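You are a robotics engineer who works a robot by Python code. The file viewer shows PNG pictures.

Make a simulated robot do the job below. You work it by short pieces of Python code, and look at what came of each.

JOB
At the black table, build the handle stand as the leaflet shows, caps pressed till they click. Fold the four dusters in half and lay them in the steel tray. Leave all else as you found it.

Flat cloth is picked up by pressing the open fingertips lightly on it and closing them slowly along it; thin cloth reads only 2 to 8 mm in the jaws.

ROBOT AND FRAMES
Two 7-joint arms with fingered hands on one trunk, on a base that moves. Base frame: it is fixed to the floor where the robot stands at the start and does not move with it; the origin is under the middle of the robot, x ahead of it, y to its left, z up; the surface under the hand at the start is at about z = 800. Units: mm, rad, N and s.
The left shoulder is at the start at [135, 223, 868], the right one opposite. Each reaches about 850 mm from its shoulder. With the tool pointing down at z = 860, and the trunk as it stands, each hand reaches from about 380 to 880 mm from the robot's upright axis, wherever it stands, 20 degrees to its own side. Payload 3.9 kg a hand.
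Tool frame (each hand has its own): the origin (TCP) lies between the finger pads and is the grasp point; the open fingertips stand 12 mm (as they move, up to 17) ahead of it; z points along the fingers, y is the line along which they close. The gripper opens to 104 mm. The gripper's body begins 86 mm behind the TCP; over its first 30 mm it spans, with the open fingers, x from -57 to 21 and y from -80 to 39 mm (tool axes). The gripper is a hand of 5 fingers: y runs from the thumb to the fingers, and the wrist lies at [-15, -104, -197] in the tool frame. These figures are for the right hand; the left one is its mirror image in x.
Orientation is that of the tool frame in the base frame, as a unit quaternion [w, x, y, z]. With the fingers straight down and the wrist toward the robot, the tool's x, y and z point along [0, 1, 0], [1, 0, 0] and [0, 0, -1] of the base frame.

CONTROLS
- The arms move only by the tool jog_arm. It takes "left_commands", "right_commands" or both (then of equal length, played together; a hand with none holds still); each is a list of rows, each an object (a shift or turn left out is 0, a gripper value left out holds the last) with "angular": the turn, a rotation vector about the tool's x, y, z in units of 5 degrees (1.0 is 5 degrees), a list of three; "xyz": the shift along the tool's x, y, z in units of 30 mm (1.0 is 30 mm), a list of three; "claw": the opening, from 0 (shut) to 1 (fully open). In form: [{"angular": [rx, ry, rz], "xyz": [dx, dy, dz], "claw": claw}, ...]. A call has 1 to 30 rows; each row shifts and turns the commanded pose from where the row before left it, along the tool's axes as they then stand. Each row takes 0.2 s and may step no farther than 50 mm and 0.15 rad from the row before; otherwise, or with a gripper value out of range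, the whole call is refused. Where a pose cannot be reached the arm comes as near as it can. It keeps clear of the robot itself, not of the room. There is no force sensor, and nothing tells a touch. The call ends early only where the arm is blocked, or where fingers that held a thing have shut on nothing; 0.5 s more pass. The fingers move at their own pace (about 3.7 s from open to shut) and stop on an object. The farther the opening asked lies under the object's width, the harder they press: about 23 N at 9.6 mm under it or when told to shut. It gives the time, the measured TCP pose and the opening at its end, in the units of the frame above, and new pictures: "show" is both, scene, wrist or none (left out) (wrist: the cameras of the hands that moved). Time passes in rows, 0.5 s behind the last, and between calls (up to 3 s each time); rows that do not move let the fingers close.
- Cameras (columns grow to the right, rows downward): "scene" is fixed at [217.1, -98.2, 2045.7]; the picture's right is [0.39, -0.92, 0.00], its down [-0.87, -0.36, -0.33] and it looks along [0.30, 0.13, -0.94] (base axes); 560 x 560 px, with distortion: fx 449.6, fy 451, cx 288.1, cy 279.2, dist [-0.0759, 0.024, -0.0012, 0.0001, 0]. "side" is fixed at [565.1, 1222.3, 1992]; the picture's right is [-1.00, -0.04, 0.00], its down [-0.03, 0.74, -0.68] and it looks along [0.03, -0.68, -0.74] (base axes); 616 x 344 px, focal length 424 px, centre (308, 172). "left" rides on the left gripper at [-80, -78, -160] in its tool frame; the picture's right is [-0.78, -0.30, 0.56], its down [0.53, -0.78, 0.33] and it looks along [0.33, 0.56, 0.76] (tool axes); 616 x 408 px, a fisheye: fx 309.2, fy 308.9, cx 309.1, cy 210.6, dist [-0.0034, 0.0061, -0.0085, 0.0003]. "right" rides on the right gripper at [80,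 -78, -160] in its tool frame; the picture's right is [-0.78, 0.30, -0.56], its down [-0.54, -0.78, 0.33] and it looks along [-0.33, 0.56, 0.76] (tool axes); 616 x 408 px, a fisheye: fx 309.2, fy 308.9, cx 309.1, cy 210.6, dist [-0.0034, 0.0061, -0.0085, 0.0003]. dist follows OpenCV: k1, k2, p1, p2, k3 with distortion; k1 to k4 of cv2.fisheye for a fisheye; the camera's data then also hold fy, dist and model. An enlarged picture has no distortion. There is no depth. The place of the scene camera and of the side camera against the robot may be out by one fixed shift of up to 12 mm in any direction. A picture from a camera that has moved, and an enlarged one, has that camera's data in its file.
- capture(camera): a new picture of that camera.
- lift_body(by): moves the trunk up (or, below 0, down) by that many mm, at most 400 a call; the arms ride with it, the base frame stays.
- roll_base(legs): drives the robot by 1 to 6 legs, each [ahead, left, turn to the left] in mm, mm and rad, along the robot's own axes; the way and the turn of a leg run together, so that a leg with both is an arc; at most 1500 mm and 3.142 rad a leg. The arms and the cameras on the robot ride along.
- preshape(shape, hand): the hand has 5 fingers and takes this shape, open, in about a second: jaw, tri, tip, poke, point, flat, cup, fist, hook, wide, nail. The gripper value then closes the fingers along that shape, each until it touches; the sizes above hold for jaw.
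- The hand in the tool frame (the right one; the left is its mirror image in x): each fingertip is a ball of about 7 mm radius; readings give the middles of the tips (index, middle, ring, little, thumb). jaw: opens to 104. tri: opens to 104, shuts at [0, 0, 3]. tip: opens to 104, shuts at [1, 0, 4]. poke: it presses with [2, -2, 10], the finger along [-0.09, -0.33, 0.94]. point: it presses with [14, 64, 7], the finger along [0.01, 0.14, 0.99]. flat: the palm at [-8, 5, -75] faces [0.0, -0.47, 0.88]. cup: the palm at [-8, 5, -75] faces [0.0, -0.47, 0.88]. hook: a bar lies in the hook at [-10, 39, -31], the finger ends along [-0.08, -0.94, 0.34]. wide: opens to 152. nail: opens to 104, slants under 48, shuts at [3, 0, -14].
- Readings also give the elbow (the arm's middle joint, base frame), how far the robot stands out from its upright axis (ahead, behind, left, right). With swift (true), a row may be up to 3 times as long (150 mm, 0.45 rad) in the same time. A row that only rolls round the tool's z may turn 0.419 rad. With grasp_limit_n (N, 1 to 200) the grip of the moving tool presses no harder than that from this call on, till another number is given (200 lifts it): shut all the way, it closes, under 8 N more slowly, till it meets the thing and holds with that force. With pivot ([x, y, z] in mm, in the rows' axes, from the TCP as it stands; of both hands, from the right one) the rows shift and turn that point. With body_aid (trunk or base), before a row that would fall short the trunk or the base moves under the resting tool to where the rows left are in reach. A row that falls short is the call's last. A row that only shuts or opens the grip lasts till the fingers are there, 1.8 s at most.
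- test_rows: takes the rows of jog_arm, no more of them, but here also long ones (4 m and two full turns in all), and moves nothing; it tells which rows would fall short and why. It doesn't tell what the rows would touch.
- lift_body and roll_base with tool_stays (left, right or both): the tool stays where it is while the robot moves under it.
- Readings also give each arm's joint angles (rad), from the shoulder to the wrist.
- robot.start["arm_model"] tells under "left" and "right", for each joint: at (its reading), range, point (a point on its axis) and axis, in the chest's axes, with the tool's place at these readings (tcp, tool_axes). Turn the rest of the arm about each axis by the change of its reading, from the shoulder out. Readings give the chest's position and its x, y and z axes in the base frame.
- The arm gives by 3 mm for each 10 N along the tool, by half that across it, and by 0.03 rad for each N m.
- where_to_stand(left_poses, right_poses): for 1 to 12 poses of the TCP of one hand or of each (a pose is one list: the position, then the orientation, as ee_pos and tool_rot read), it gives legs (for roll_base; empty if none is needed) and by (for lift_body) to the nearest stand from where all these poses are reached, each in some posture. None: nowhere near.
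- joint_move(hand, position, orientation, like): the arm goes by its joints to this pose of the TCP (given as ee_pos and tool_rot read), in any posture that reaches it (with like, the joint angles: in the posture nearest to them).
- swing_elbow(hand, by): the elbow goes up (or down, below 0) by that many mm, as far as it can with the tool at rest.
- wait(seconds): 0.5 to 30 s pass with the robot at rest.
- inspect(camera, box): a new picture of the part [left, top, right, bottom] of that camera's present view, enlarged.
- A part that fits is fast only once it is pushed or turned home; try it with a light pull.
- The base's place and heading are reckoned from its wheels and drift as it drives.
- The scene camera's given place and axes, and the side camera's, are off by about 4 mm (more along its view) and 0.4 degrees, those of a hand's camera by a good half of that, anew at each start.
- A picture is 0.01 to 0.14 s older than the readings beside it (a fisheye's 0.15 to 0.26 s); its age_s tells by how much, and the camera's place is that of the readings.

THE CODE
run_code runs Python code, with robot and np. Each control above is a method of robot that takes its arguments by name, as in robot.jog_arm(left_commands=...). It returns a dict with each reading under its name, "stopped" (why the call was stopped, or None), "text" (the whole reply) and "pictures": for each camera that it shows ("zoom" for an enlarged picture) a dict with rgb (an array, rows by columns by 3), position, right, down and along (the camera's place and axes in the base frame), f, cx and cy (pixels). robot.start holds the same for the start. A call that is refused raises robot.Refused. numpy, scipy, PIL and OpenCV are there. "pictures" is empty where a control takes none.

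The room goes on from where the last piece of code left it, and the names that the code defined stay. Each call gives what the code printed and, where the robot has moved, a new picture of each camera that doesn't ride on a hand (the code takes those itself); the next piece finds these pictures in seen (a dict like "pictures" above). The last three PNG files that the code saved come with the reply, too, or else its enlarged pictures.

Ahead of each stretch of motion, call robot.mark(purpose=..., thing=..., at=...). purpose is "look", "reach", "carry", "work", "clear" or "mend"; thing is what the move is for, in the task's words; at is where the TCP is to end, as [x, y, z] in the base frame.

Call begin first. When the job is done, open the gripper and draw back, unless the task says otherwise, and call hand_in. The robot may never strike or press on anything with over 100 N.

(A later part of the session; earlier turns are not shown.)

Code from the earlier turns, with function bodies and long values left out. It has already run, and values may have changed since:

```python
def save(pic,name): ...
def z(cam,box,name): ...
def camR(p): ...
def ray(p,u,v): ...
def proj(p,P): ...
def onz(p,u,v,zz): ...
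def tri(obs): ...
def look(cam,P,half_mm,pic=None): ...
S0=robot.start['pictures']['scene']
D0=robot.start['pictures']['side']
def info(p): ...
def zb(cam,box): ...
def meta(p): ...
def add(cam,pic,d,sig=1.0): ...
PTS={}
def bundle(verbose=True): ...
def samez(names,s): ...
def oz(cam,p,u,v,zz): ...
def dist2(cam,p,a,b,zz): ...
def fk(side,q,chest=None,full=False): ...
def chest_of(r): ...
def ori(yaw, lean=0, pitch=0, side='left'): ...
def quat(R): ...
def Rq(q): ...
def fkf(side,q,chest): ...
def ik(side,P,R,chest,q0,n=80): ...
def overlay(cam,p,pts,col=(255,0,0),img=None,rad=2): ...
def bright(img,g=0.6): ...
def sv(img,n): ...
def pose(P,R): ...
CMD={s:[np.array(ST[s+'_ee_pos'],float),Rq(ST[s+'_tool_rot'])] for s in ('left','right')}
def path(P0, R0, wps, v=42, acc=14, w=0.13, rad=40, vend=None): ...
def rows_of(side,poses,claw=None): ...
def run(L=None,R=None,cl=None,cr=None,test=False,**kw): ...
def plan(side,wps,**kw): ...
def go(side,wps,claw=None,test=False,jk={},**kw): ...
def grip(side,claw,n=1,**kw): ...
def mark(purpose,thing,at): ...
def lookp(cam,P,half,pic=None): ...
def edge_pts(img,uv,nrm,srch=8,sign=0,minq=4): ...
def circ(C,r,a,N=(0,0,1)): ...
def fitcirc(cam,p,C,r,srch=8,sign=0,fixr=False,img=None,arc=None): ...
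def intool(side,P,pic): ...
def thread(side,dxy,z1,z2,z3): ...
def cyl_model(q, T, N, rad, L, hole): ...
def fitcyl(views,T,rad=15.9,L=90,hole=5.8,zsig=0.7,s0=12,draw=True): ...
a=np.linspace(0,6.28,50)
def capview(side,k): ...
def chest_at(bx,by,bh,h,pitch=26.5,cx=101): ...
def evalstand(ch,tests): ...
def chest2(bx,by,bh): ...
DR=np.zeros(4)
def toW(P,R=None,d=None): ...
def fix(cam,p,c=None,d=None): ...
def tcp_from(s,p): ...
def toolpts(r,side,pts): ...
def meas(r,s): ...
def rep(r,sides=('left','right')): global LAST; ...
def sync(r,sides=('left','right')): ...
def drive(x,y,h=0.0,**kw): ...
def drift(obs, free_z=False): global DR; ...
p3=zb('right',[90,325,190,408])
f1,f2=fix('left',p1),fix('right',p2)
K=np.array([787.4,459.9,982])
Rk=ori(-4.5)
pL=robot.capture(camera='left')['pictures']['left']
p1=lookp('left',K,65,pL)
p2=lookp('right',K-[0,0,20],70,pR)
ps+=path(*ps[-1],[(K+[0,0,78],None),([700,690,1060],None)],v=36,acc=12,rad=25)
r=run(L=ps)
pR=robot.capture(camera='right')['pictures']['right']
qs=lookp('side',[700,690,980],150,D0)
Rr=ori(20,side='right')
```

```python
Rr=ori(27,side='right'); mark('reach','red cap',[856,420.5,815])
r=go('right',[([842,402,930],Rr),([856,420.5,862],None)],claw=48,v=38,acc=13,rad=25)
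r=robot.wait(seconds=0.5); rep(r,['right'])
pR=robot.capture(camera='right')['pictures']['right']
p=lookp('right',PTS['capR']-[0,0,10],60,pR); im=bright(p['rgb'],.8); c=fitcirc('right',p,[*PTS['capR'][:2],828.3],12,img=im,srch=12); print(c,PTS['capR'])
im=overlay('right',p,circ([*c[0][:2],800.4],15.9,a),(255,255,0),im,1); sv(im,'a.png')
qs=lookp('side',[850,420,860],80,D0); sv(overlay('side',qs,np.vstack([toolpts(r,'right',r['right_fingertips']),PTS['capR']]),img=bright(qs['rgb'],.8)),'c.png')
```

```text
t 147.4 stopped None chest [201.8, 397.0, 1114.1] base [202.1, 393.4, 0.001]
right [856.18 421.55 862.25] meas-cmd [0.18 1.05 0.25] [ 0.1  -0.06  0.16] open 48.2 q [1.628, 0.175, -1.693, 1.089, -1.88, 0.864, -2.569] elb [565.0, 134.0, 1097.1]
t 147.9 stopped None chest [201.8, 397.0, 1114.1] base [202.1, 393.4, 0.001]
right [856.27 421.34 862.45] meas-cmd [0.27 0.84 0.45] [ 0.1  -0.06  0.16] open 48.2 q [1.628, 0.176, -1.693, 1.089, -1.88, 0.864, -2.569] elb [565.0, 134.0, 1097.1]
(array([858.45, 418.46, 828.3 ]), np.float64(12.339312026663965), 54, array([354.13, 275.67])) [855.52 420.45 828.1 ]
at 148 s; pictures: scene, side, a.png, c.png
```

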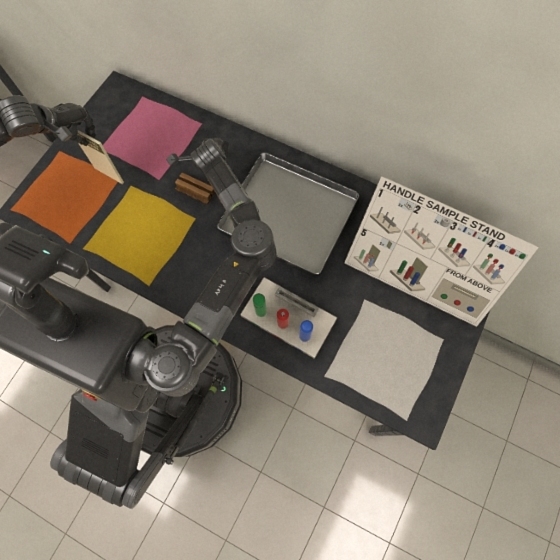

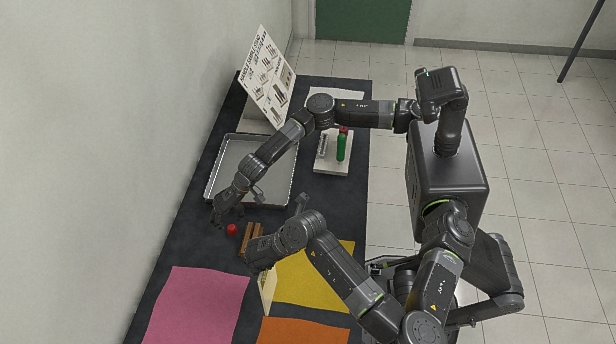

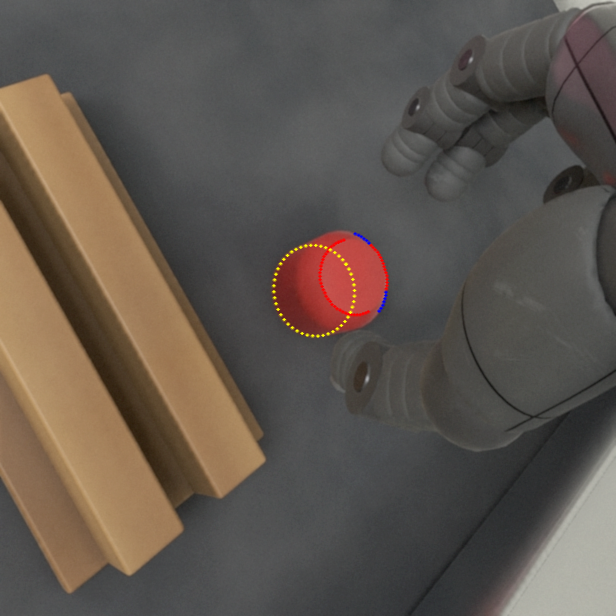

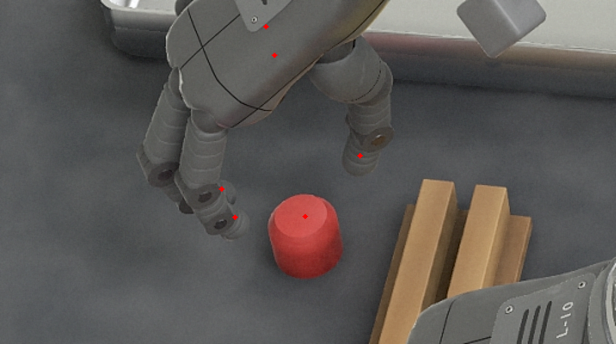

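```python
DR[2]-=3.05
for s in CMD: CMD[s][0]=CMD[s][0]-[0,0,3.05]
c=fitcirc('right',p,[*PTS['capR'][:2],828.3],12,srch=12); print(c)
G_=np.array([c[0][0],c[0][1]-0.6,815])
r=go('right',[(G_,None)],v=22,acc=9)
r=grip('right',0,grasp_limit_n=200); print(r['right_fingertips'])
assert 15<r['right_opening']<34
pR=robot.capture(camera='right')['pictures']['right']
p=lookp('right',PTS['capR']-[0,0,10],40,pR); im=bright(p['rgb'],.8); c=fitcirc('right',p,c[0],12,img=im,srch=12); off=intool('right',c[0],pR); print(c,off)
im=overlay('right',p,circ([*c[0][:2],800.4],15.9,a),(255,255,0),im,1); sv(im,'a.png')
```

```text
(array([856.7 , 419.07, 828.3 ]), np.float64(12.161477471468949), 54, array([354.15, 275.62]))
t 149.2 stopped None chest [201.8, 397.0, 1114.1] base [202.1, 393.4, 0.001]
right [856.76 419.34 815.  ] meas-cmd [ 0.06  0.87 -0.  ] [0.   0.   0.16] open 48.2 q [1.559, 0.161, -1.721, 1.047, -1.923, 0.796, -2.562] elb [563.0, 138.0, 1073.0]
t 151.2 stopped None chest [201.7, 396.9, 1114.1] base [202.1, 393.4, 0.001]
right [856.86 419.14 815.4 ] meas-cmd [0.16 0.67 0.4 ] [ 0.1  -0.06  0.16] open 19.5 q [1.559, 0.162, -1.721, 1.047, -1.923, 0.796, -2.562] elb [563.0, 138.0, 1073.0]
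[[9.3, 17.3, 3.9], [-7.8, 17.4, 3.3], [-24.9, -7.1, -61.8], [-35.7, -6.7, -66.8], [-0.7, -19.6, 2.5]]
(array([856.75, 419.1 , 828.3 ]), np.float64(11.99575231081091), 50, array([343.78, 285.4 ])) [  0.17   0.06 -12.88]
at 151 s; pictures: scene, side, a.png
```

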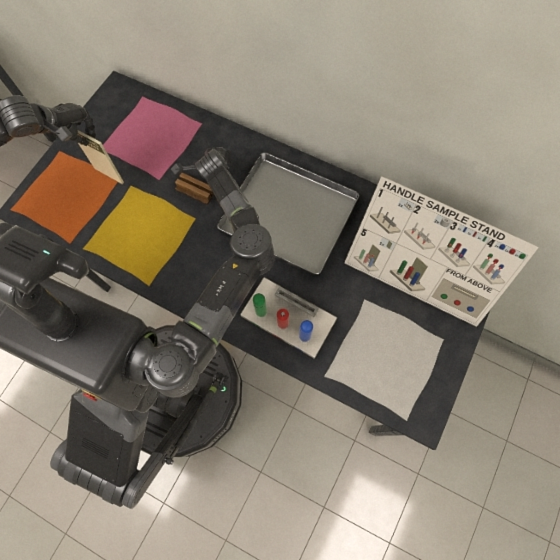

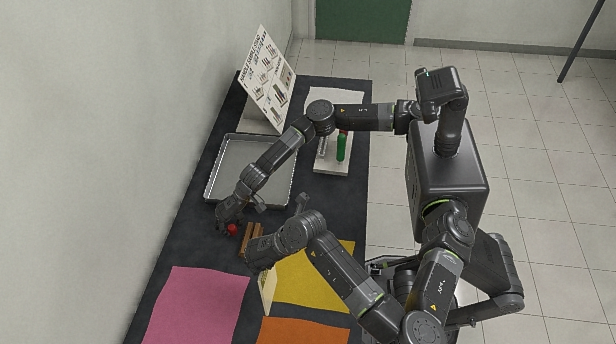

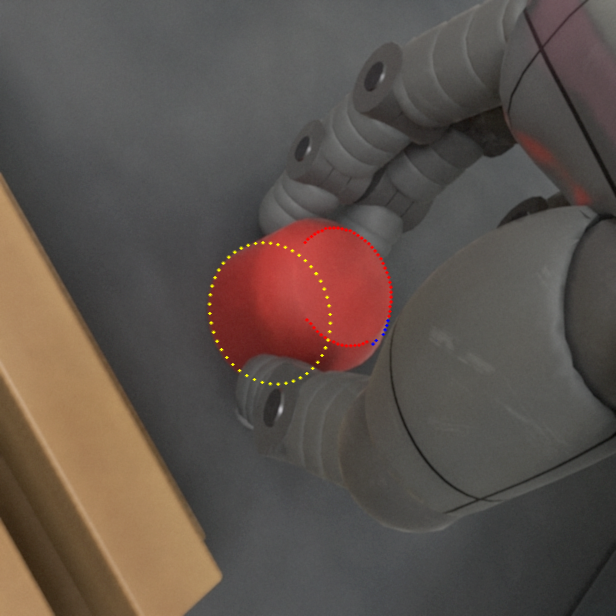

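```python
mark('carry','red cap',[486,32,946])
P=CMD['right'][0]
r=go('right',[([P[0],P[1],885],None),([652,472,1005],ori(30,side='right'))],v=38,acc=12,rad=35)
r=drive(40,-55)
r=robot.wait(seconds=0.5); sync(r); rep(r)
pL=robot.capture(camera='left')['pictures']['left']; pR=robot.capture(camera='right')['pictures']['right']
p=lookp('right',[490,40,900],95,pR); sv(overlay('right',p,[PTS[k] for k in ['R','cFL','cFR','cBL','slot1','slot2']],(0,255,255),bright(p['rgb'],.8),1.5),'a.png')
pl2=lookp('left',[500,60,900],120,pL); sv(overlay('left',pl2,[PTS[k] for k in ['R','cFL','cFR','cBL','cBR','slot1','slot2']],(0,255,255),bright(pl2['rgb'],.8),1.5),'b.png')
```

```text
t 153.9 stopped None chest [201.2, 397.0, 1114.1] base [202.1, 393.4, 0.001]
right [ 652.55  473.25 1005.7 ] meas-cmd [0.55 1.25 0.7 ] [-0.21 -0.14 -0.01] open 19.1 q [1.95, 0.271, -1.574, 1.855, -1.873, 1.264, -1.997] elb [547.0, 103.0, 1201.0]
t 157.5 stopped None chest [45.0, -55.7, 1114.1] base [47.2, -61.4, 0.018]
left [ 534.69  248.12 1056.4 ] meas-cmd [0. 0. 0.] [0. 0. 0.] open 1.3 q [2.159, 1.161, -1.695, 1.944, 1.445, -1.316, 0.744] elb [207.0, 461.0, 1179.0]
right [ 491.77   30.23 1005.4 ] meas-cmd [0. 0. 0.] [0. 0. 0.] open 19.1 q [1.948, 0.271, -1.576, 1.854, -1.873, 1.262, -1.997] elb [396.0, -343.0, 1200.0]
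t 158.0 stopped None chest [44.8, -56.0, 1114.1] base [47.1, -61.4, 0.018]
left [ 534.38  247.72 1056.6 ] meas-cmd [0. 0. 0.] [0. 0. 0.] open 1.3 q [2.159, 1.161, -1.695, 1.946, 1.445, -1.316, 0.745] elb [207.0, 460.0, 1179.0]
right [ 491.57   29.73 1005.4 ] meas-cmd [0. 0. 0.] [0. 0. 0.] open 19.1 q [1.948, 0.271, -1.574, 1.855, -1.873, 1.262, -1.997] elb [396.0, -343.0, 1200.0]
at 158 s; pictures: scene, side, a.png, b.png
```

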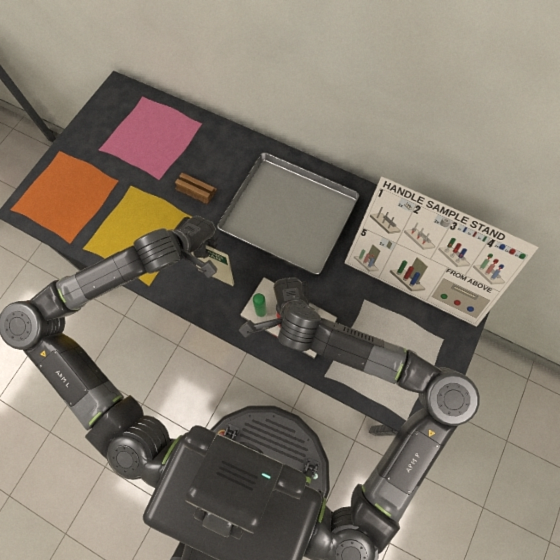

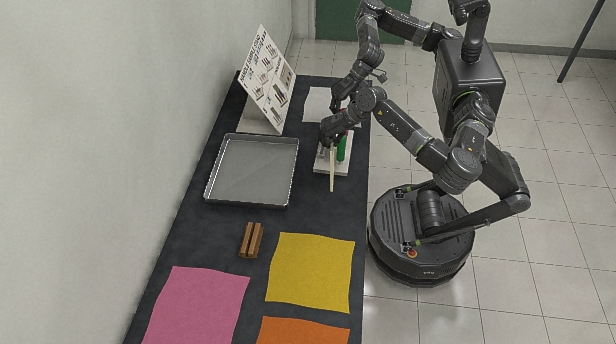

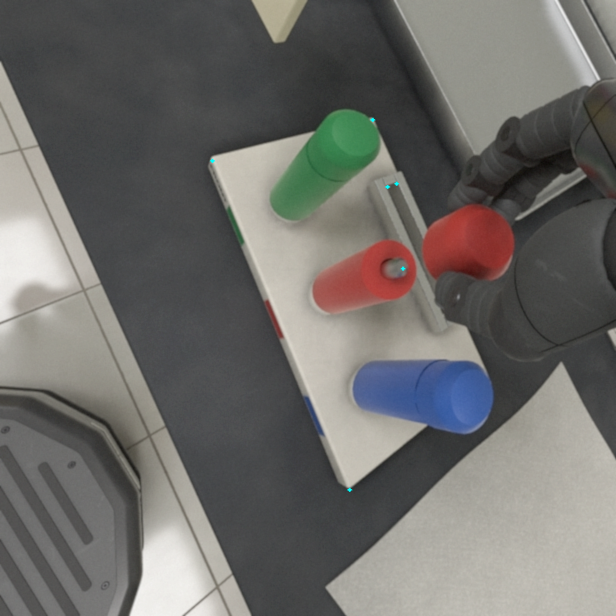

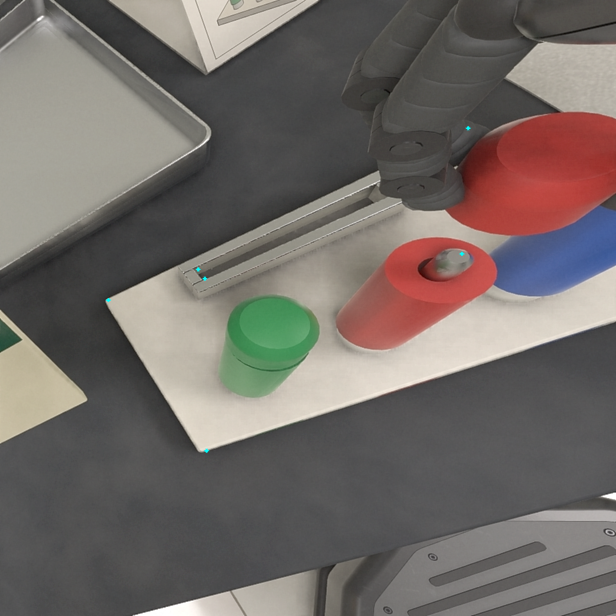

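```python
pz=lookp('right',PTS['R'],25,pR); im=bright(pz['rgb'],.8); g=fitcirc('right',pz,PTS['R']+[-1,.5,-.5],3.05,srch=12,img=im); print(g); 
drift([('right',pz,PTS['R']-[0,0,.5],tuple(g[3])),('right',p,PTS['cFL'],(212,158)),('right',p,PTS['cFR'],(349,486)),('right',p,PTS['slot1'],(387,186)),('right',p,PTS['slot2'],(397,184)),('left',pl2,PTS['cBL'],(107,301)),('left',pl2,PTS['cFL'],(201,451)),('left',pl2,PTS['R']-[0,0,.5],(458,256))])
Rr=ori(30,side='right'); tgt=PTS['R']+[0,0,35]-Rr@off
r=go('right',[(tgt,Rr)],v=14,acc=7)
r=robot.wait(seconds=0.5); rep(r,['right'])
pL=robot.capture(camera='left')['pictures']['left']; pR=robot.capture(camera='right')['pictures']['right']
t,R=tcp_from('right',pR); C=t+R@off
p=lookp('right',C-[0,0,30],48,pR); im=bright(p['rgb'],.8); c=fitcirc('right',p,C,12,img=im,srch=8); print(C,c)
cb=fitcirc('right',p,c[0]-[0,0,28],15.9,img=im,srch=6,fixr=True,arc=(100,200)); print(cb)
hh=fitcirc('right',p,[*PTS['R'][:2],930.8],15.9,img=im,srch=8,fixr=True,arc=(70,240)); print('handle',hh,PTS['R'])
sv(im,'a.png')
q=lookp('left',C-[0,0,30],35,pL); im=bright(q['rgb'],.8); cs=fitcirc('left',q,C,12,img=im,srch=8); print(cs)
cs=fitcirc('left',q,C-[0,0,28],15.9,img=im,srch=8,fixr=True,arc=(90,170)); print(cs)
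hh=fitcirc('left',q,[*PTS['R'][:2],930.8],15.9,img=im,srch=8,fixr=True); print('handle',hh)
sv(overlay('left',q,[PTS['R']],(255,255,0),im,1.5),'b.png')
```

```text
(array([485.35,  32.8 , 946.88]), np.float64(4.149446545144707), 38, array([314.13, 294.09]))
drift [2.16 0.73 0.31] -0.09474746631029311 res [2.5 1.1 4.  0.5 1.8 1.4 3.5 1.8]
t 159.2 stopped None chest [44.9, -55.9, 1114.1] base [47.1, -61.3, 0.018]
right [486.18  31.62 969.71] meas-cmd [-0.07 -0.24  0.22] [0.11 0.2  0.16] open 19.1 q [1.895, 0.26, -1.623, 1.895, -1.963, 1.244, -1.908] elb [401.0, -340.0, 1183.0]
t 159.7 stopped None chest [44.8, -55.9, 1114.1] base [47.1, -61.3, 0.018]
right [486.28  32.22 969.41] meas-cmd [ 0.03  0.36 -0.08] [0.11 0.2  0.16] open 19.1 q [1.894, 0.258, -1.625, 1.894, -1.963, 1.244, -1.909] elb [401.0, -339.0, 1183.0]
[486.38  32.14 982.34] (array([485.6 ,  32.89, 982.34]), np.float64(11.915648704705715), 48, array([380.79, 265.3 ]))
(array([485.06,  32.86, 954.34]), 15.9, 50, array([316.33, 289.39]))
handle (array([488.03,  32.82, 930.8 ]), 15.9, 41, array([280.33, 299.59])) [486.21  32.03 947.38]
(array([485.34,  33.35, 982.34]), np.float64(12.001594754253615), 43, array([487.99, 248.83]))
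(array([484.89,  33.23, 954.34]), 15.9, 36, array([406.03, 321.03]))
handle (array([487.59,  32.95, 930.8 ]), 15.9, 26, array([335.29, 357.9 ]))
at 160 s; pictures: scene, side, a.png, b.png
```

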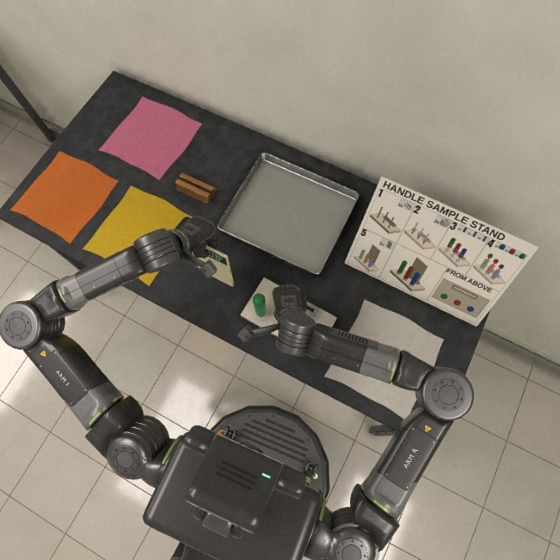

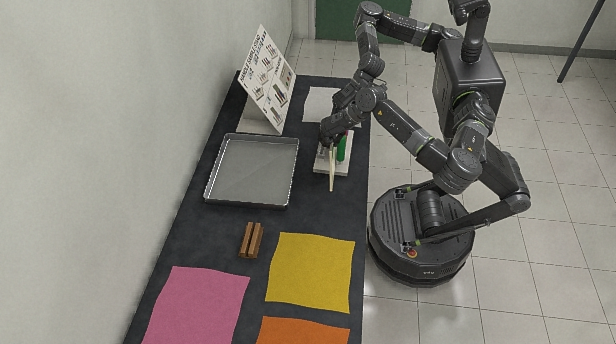

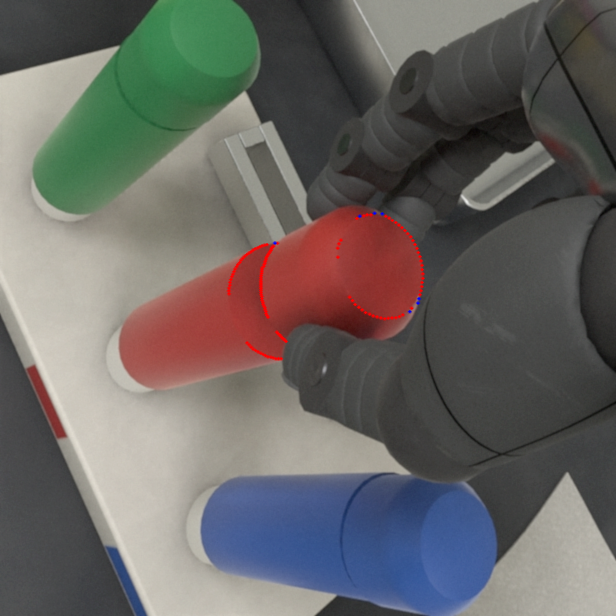

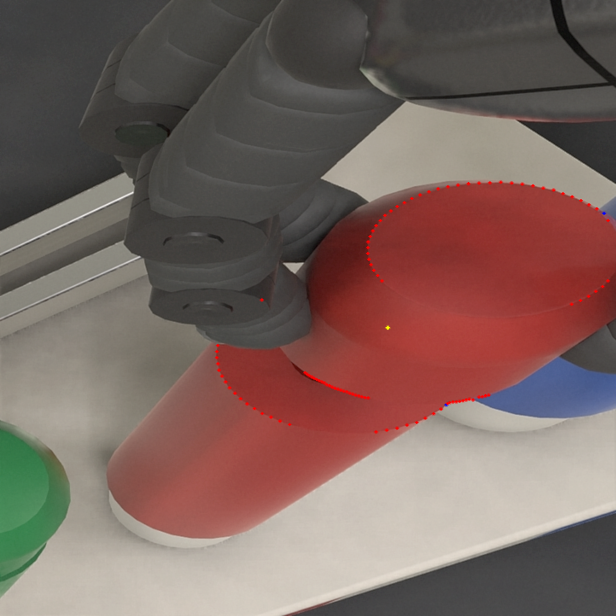

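```python
P=CMD['right'][0]+np.array([2.0,-.4,0])
r=go('right',[([P[0],P[1],966],None),([P[0],P[1],946.5],None)],v=5,acc=3,rad=2)
assert meas(r,'right')[0][2]-946.5<5.5
mark('work','red cap',[P[0],P[1],947])
r=go('right',[([P[0],P[1],935],None)],v=2.5,acc=2.5); print(r['right_fingertips'])
def capview2(side,k):
    pic=robot.capture(camera=side)['pictures'][side]; t,R=tcp_from(side,pic); print('tcp',t,'cmd',CMD[side][0])
    A=np.array([*PTS[k][:2],940]); p=lookp(side,A,48,pic); sv(bright(p['rgb'],.7),'a.png')
    q=lookp('left',A-[0,0,5],35); sv(bright(q['rgb'],.7),'b.png'); cs=fitcirc('left',q,[487,32.5,960.7],12,srch=10); print(cs)
capview2('right','R')
```

```text
t 161.0 stopped None chest [44.4, -55.9, 1114.2] base [47.1, -61.3, 0.018]
right [488.28  31.82 948.81] meas-cmd [0.03 0.36 2.31] [ 0.26 -0.02  0.16] open 19.1 q [1.859, 0.26, -1.655, 1.899, -2.018, 1.222, -1.89] elb [404.0, -340.0, 1171.0]
t 162.2 stopped None chest [42.6, -56.6, 1114.3] base [47.1, -61.3, 0.018]
right [488.28  32.82 947.01] meas-cmd [ 0.03  1.36 12.01] [ 0.69 -0.4   0.16] open 19.1 q [1.85, 0.258, -1.658, 1.899, -2.037, 1.215, -1.88] elb [404.0, -339.0, 1168.0]
[[11.0, 15.8, 3.3], [-9.4, 16.0, 3.4], [-24.9, -3.4, -64.8], [-36.8, -4.8, -70.5], [0.0, -21.4, 3.0]]
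tcp [488.14  32.7  947.11] cmd [488.25  31.46 935.  ]
(array([486.83,  32.61, 960.7 ]), np.float64(12.042706072444542), 50, array([414.94, 259.07]))
at 162 s; pictures: scene, side, a.png, b.png
```

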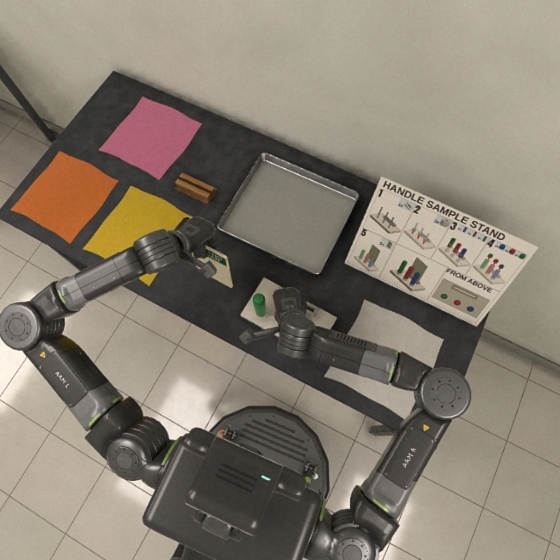

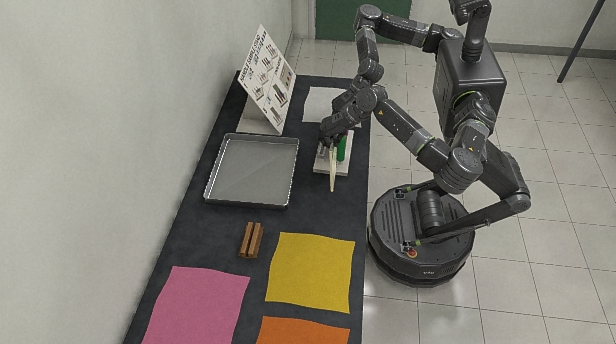

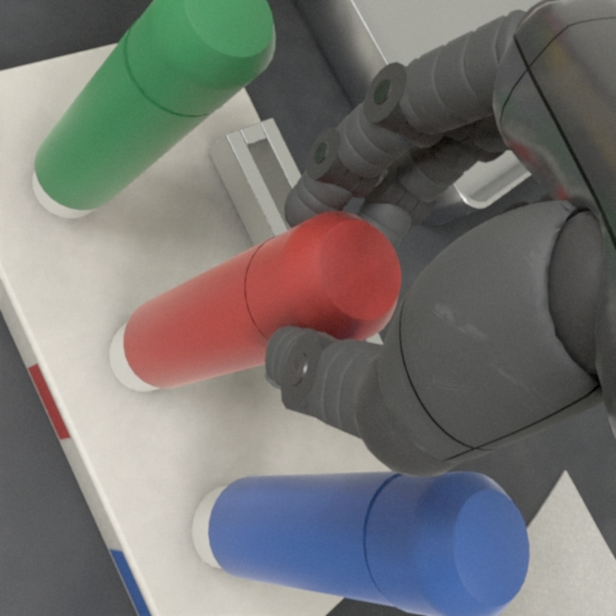

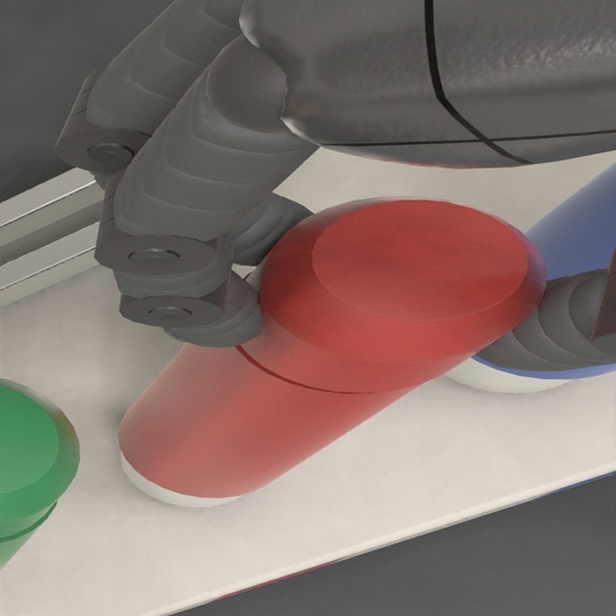

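```python
mark('work','red cap',[P[0],P[1],954])
r=go('right',[([P[0],P[1],946],None)],v=7,acc=7)
r=go('right',[([P[0],P[1],954],None)],v=2,acc=2,claw=0,jk=dict(grasp_limit_n=2)); print(r['right_fingertips'])
capview2('right','R')
```

```text
t 163.0 stopped None chest [44.3, -55.6, 1113.9] base [47.1, -61.3, 0.018]
right [487.78  32.32 948.21] meas-cmd [-0.47  0.86  2.21] [0.31 0.08 0.32] open 19.1 q [1.857, 0.26, -1.655, 1.899, -2.018, 1.22, -1.888] elb [404.0, -340.0, 1170.0]
t 164.2 stopped None chest [44.7, -55.6, 1114.1] base [47.1, -61.3, 0.018]
right [488.38  32.12 954.21] meas-cmd [0.13 0.66 0.21] [0.11 0.2  0.16] open 22.8 q [1.866, 0.26, -1.644, 1.895, -2.002, 1.229, -1.897] elb [403.0, -339.0, 1174.0]
[[11.0, 16.3, 3.4], [-9.0, 16.8, 3.8], [-24.8, -4.7, -62.1], [-36.3, -6.8, -67.9], [0.1, -23.5, 3.4]]
tcp [488.12  31.85 954.21] cmd [488.25  31.46 954.  ]
(array([487.48,  28.89, 960.7 ]), np.float64(12.279779030576154), 51, array([444.77, 243.34]))
at 164 s; pictures: scene, side, a.png, b.png
```

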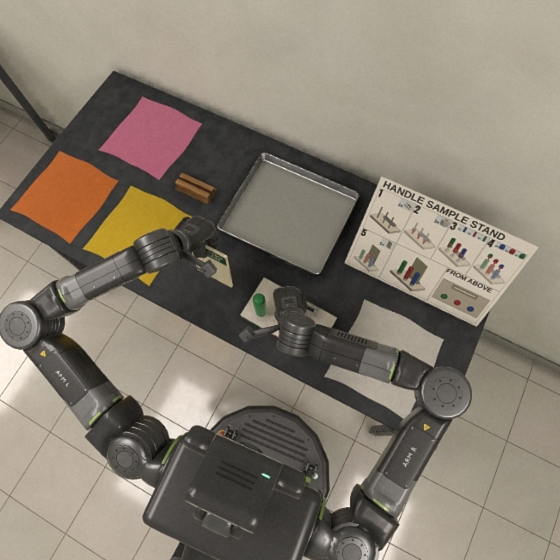

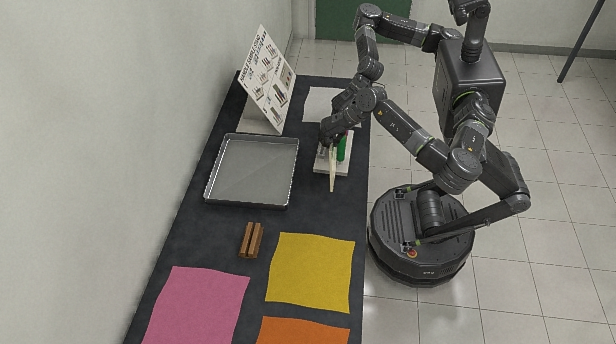

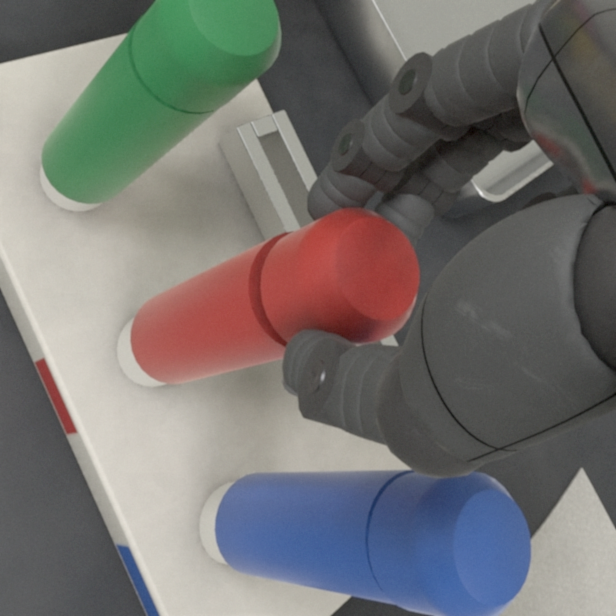

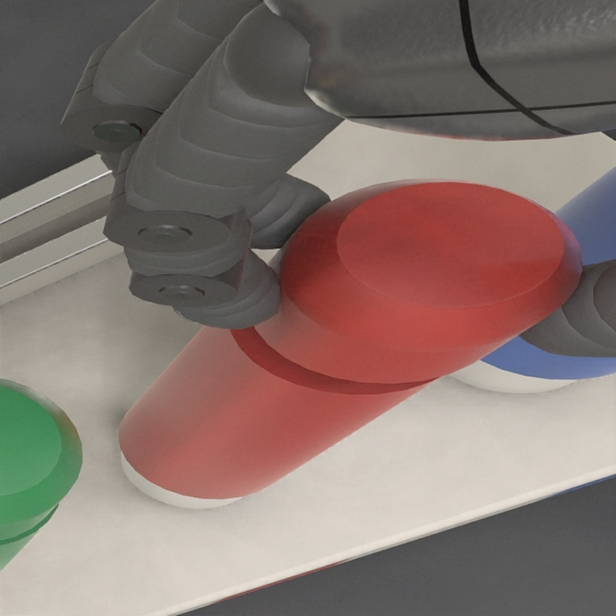

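```python
mark('mend','red cap',[P[0],P[1],947])
r=grip('right',0,grasp_limit_n=200)
r=go('right',[([P[0],P[1],969],None)],v=8,acc=4)
r=robot.wait(seconds=0.5); rep(r,['right']); print(r['right_fingertips'])
pL=robot.capture(camera='left')['pictures']['left']; pR=robot.capture(camera='right')['pictures']['right']
t,R=tcp_from('right',pR); C=t+R@off
p=lookp('right',C-[0,0,30],48,pR); q=lookp('left',C-[0,0,20],30,pL)
im=bright(p['rgb'],.8); imq=bright(q['rgb'],.8)
c=fitcirc('right',p,C,12,img=im,srch=10); cs=fitcirc('left',q,C,12,img=imq,srch=14); Tt=tri([(fix('right',p),*c[3]),(fix('left',q),*cs[3])]); print(C,c,cs,Tt)
cb=fitcirc('right',p,Tt[0]-[0,0,28],15.9,img=im,srch=6,fixr=True,arc=(100,200)); cb2=fitcirc('left',q,Tt[0]-[0,0,28],15.9,img=imq,srch=8,fixr=True,arc=(80,170)); print(cb,cb2)
hh=fitcirc('right',p,[*PTS['R'][:2],930.8],15.9,img=im,srch=8,fixr=True,arc=(70,240)); hh2=fitcirc('left',q,[*PTS['R'][:2],930.8],15.9,img=imq,srch=10,fixr=True,arc=(30,170)); print('handle',hh,hh2)
sv(im,'a.png'); sv(imq,'b.png')
s_=lookp('scene',[487,32,940],110,S0); sv(overlay('scene',s_,[PTS[k] for k in ['cFL','cFR','cBL','cBR']]),'c.png')
```

```text
t 165.0 stopped None chest [44.7, -55.6, 1114.1] base [47.1, -61.3, 0.018]
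right [487.68  31.72 954.21] meas-cmd [-0.57  0.26  0.21] [0.11 0.2  0.16] open 18.8 q [1.866, 0.26, -1.646, 1.897, -2.002, 1.229, -1.895] elb [403.0, -340.0, 1174.0]
t 166.7 stopped None chest [44.8, -55.9, 1114.1] base [47.1, -61.3, 0.018]
right [487.98  31.92 968.21] meas-cmd [-0.27  0.46 -0.79] [0.11 0.2  0.16] open 17.8 q [1.888, 0.26, -1.625, 1.888, -1.967, 1.243, -1.913] elb [402.0, -340.0, 1181.0]
t 167.2 stopped None chest [44.8, -55.9, 1114.1] base [47.1, -61.3, 0.018]
right [487.98  32.02 968.11] meas-cmd [-0.27  0.56 -0.89] [0.11 0.2  0.16] open 17.8 q [1.888, 0.26, -1.625, 1.888, -1.967, 1.243, -1.913] elb [402.0, -340.0, 1181.0]
[[9.6, 16.8, 4.9], [-9.5, 14.4, 3.7], [-24.9, -5.3, -64.9], [-37.0, -4.3, -70.2], [-1.2, -20.5, 3.5]]
[488.    31.88 981.14] (array([487.65,  32.46, 981.14]), np.float64(11.867306117146313), 37, array([382.35, 264.96])) (array([487.44,  33.14, 981.14]), np.float64(12.065942671858805), 43, array([455.01, 269.5 ])) (array([487.65,  32.64, 980.81]), array([0.3, 0.3]))
(array([487.16,  32.04, 952.81]), 15.9, 48, array([318.05, 290.51])) (array([487.  ,  32.51, 952.81]), 15.9, 34, array([372.41, 346.22]))
handle (array([487.82,  32.76, 930.8 ]), 15.9, 42, array([277.25, 301.75])) (array([487.41,  32.93, 930.8 ]), 15.9, 41, array([310.68, 394.25]))
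at 167 s; pictures: scene, side, a.png, b.png, c.png
```

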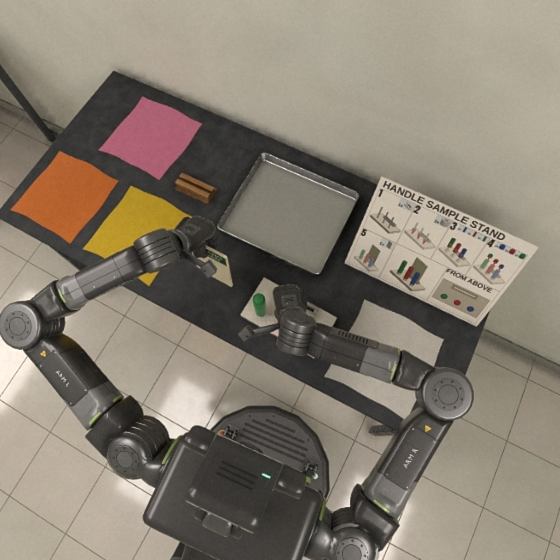

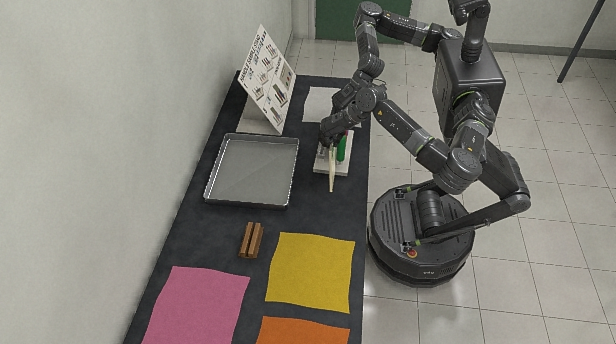

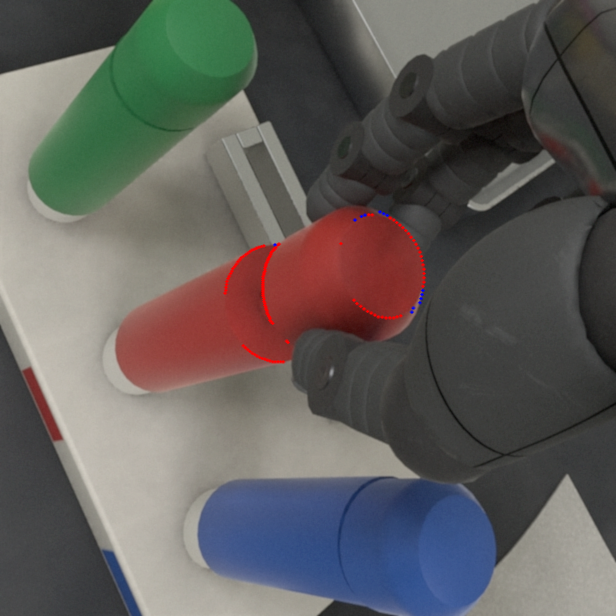

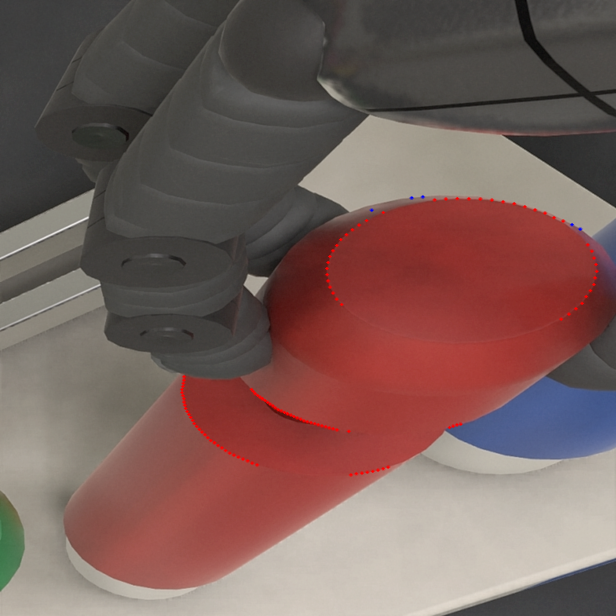

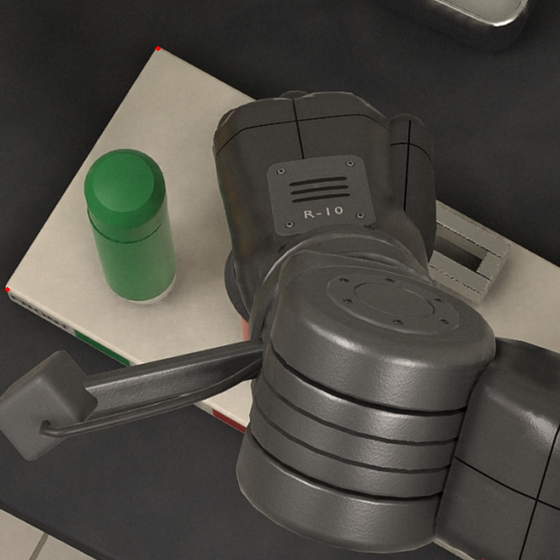

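```python
P=CMD['right'][0]+np.array([0,.1,0])
r=go('right',[([P[0],P[1],948],None)],v=5,acc=3)
capview2('right','R')
r=go('right',[([P[0],P[1],933],None)],v=2.5,acc=2.5); print(r['right_fingertips'])
capview2('right','R')
```

```text
t 168.6 stopped None chest [44.6, -55.7, 1114.1] base [47.1, -61.3, 0.018]
right [487.78  32.42 948.71] meas-cmd [-0.47  0.86  0.71] [0.21 0.14 0.16] open 18.8 q [1.857, 0.258, -1.653, 1.899, -2.016, 1.223, -1.89] elb [404.0, -339.0, 1170.0]
tcp [487.86  32.07 948.77] cmd [488.25  31.56 948.  ]
(array([487.48,  30.65, 960.7 ]), np.float64(12.158888879160829), 47, array([433.38, 248.61]))
t 170.1 stopped None chest [42.5, -56.6, 1114.3] base [47.1, -61.4, 0.018]
right [488.18  32.62 945.31] meas-cmd [-0.07  1.06 12.31] [ 0.64 -0.5   0.16] open 19.5 q [1.845, 0.258, -1.658, 1.899, -2.044, 1.216, -1.878] elb [405.0, -339.0, 1167.0]
[[11.0, 15.8, 4.3], [-8.6, 14.9, 3.3], [-25.0, -3.8, -64.5], [-37.0, -4.3, -70.2], [-2.4, -21.1, 2.6]]
tcp [488.16  32.38 945.44] cmd [488.25  31.56 933.  ]
(array([486.77,  31.73, 960.7 ]), np.float64(11.986452871405879), 50, array([418.56, 258.37]))
at 170 s; pictures: scene, side, a.png, b.png
```

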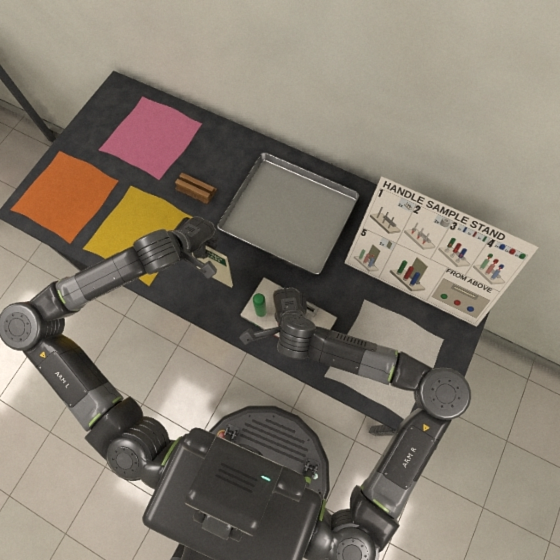

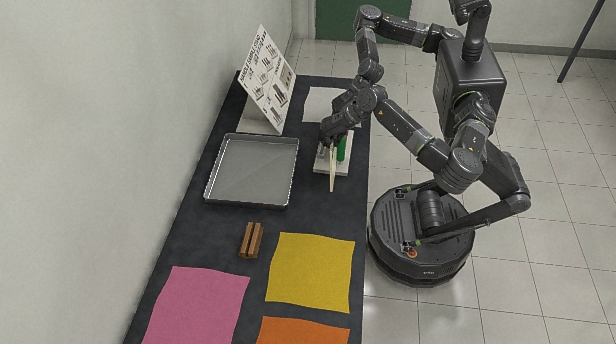

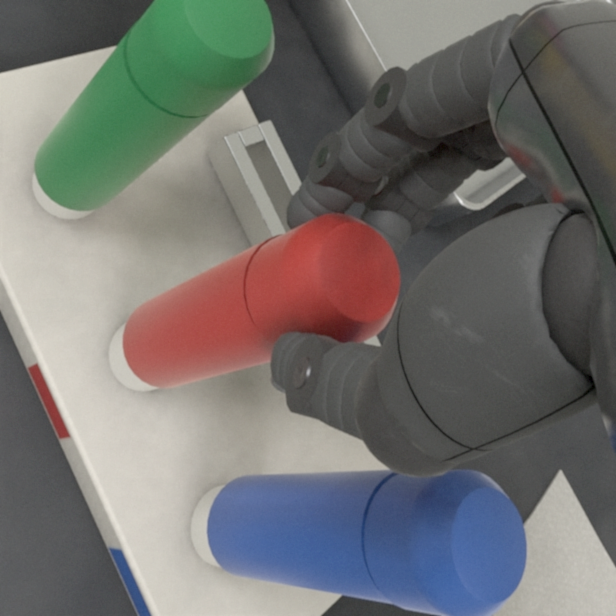

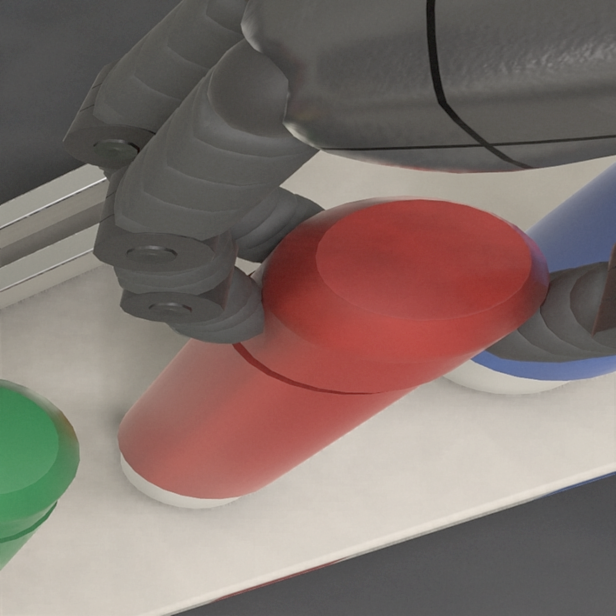

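```python
mark('work','red cap',[P[0],P[1],953])
r=go('right',[([P[0],P[1],944.5],None)],v=5,acc=5)
ps=[tuple(CMD['right'])]*3+plan('right',[([P[0],P[1],952.5],None)],v=2,acc=2)
r=run(R=ps,cr=0,grasp_limit_n=2); print(r['right_fingertips'])
r=robot.wait(seconds=0.5); rep(r,['right'])
capview2('right','R')
```

```text
t 170.9 stopped None chest [44.3, -55.8, 1113.9] base [47.2, -61.3, 0.018]
right [487.98  32.42 946.51] meas-cmd [-0.27  0.86  2.01] [0.31 0.08 0.16] open 19.1 q [1.852, 0.258, -1.655, 1.899, -2.026, 1.222, -1.885] elb [405.0, -339.0, 1169.0]
t 172.7 stopped None chest [45.4, -55.6, 1114.0] base [47.1, -61.3, 0.018]
right [488.48  31.52 950.51] meas-cmd [ 0.23 -0.04 -1.99] [0.11 0.2  0.16] open 21.4 q [1.859, 0.26, -1.648, 1.899, -2.012, 1.229, -1.894] elb [404.0, -340.0, 1171.0]
[[9.2, 18.1, 5.2], [-8.5, 16.1, 4.1], [-25.0, -5.5, -60.8], [-36.9, -6.2, -66.2], [-0.4, -21.7, 2.4]]
t 173.2 stopped None chest [45.3, -55.7, 1114.1] base [47.1, -61.4, 0.018]
right [488.48  31.52 950.61] meas-cmd [ 0.23 -0.04 -1.89] [0.21 0.14 0.16] open 21.4 q [1.859, 0.26, -1.648, 1.899, -2.012, 1.227, -1.892] elb [404.0, -340.0, 1171.0]
tcp [488.46  31.26 950.77] cmd [488.25  31.56 952.5 ]
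(array([486.32,  33.1 , 960.7 ]), np.float64(11.96119958212238), 52, array([425.44, 262.8 ]))
at 173 s; pictures: scene, side, a.png, b.png
```

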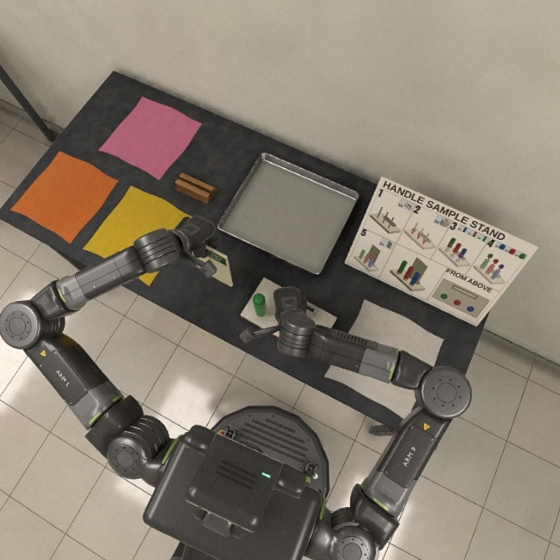

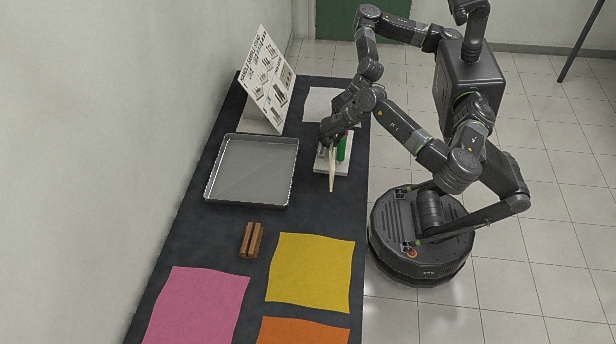

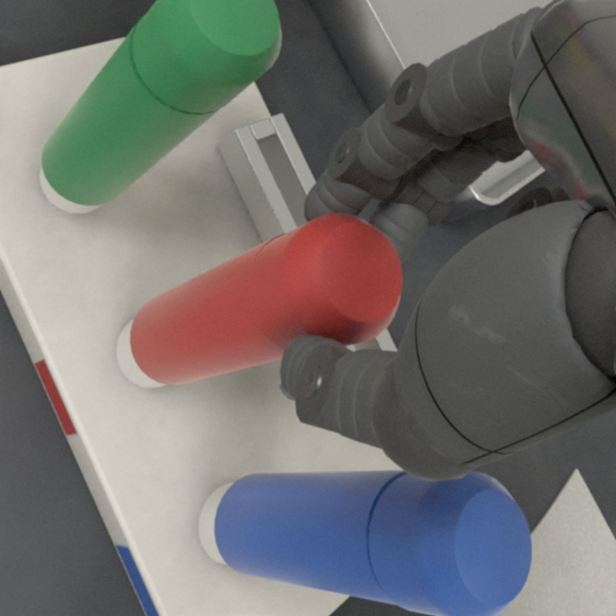

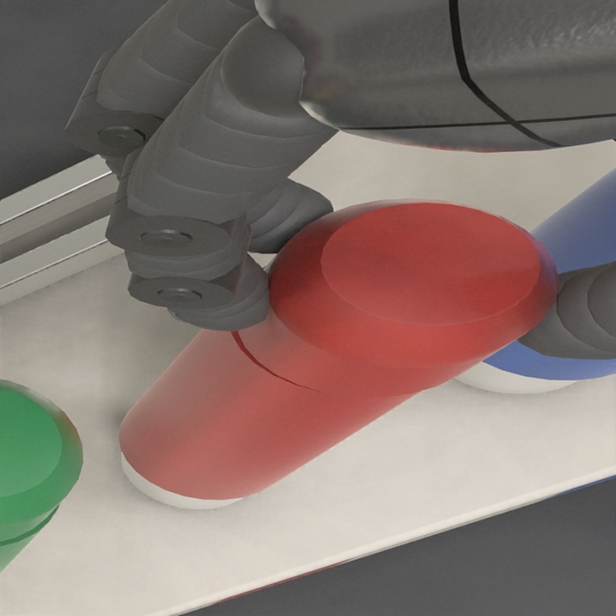

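```python
P=CMD['right'][0].copy(); mark('clear','red cap',[520,-230,1020])
r=grip('right',50)
r=go('right',[([P[0],P[1],1015],None),([520,-230,1020],ori(10,side='right'))],claw=50,v=36,acc=13,rad=25)
r=robot.wait(seconds=0.5); rep(r)
pL=robot.capture(camera='left')['pictures']['left']; pR=robot.capture(camera='right')['pictures']['right']
s_=zb('scene',[240,268,334,362]); im=s_['rgb'].copy()
for k in 'GRB': print(k,fitcirc('scene',s_,[*PTS[k][:2],960.7],12,srch=5,img=im)[:3],PTS[k])
sv(overlay('scene',s_,[PTS[k] for k in ['cFL','cFR','cBL','cBR','slot1','slot2']],img=im),'a.png')
t,R=tcp_from('left',pL)
pc=lookp('left',t-[0,0,60],95,pL); sv(bright(pc['rgb'],.8),'b.png')
sc=lookp('side',t-[0,0,80],130,D0); sv(bright(sc['rgb'],.8),'c.png')
```

```text
t 174.7 stopped None chest [44.8, -55.9, 1114.1] base [47.1, -61.3, 0.018]
right [488.28  31.52 952.21] meas-cmd [ 0.03 -0.04 -0.29] [0.11 0.2  0.16] open 48.8 q [1.862, 0.26, -1.646, 1.897, -2.007, 1.229, -1.897] elb [404.0, -340.0, 1172.0]
t 177.6 stopped None chest [43.9, -57.2, 1115.8] base [47.1, -61.3, 0.018]
right [ 519.44 -230.63 1019.51] meas-cmd [-0.56 -0.63 -0.49] [-0.09  0.07  0.04] open 49.2 q [1.976, 0.962, -1.578, 2.107, -1.836, 1.346, -2.112] elb [284.0, -534.0, 1175.0]
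t 178.1 stopped None chest [43.9, -57.3, 1115.8] base [47.1, -61.3, 0.018]
left [ 533.93  246.44 1056.71] meas-cmd [ 0.2 -0.6  0.1] [-0.  0.  0.] open 0.7 q [2.154, 1.161, -1.698, 1.944, 1.442, -1.311, 0.744] elb [206.0, 461.0, 1181.0]
right [ 519.64 -230.63 1019.51] meas-cmd [-0.36 -0.63 -0.49] [-0.09  0.07  0.04] open 49.2 q [1.976, 0.962, -1.578, 2.107, -1.836, 1.346, -2.112] elb [285.0, -534.0, 1175.0]
G (array([494.71, 101.27, 960.7 ]), np.float64(11.960309612660087), 60) [494.84 101.45 947.42]
R (array([485.81,  31.84, 960.7 ]), np.float64(11.986453846215486), 67) [486.21  32.03 947.38]
B (array([476.95, -37.62, 960.7 ]), np.float64(11.991492609789434), 72) [477.21 -37.63 947.45]
at 178 s; pictures: scene, side, a.png, b.png, c.png
```

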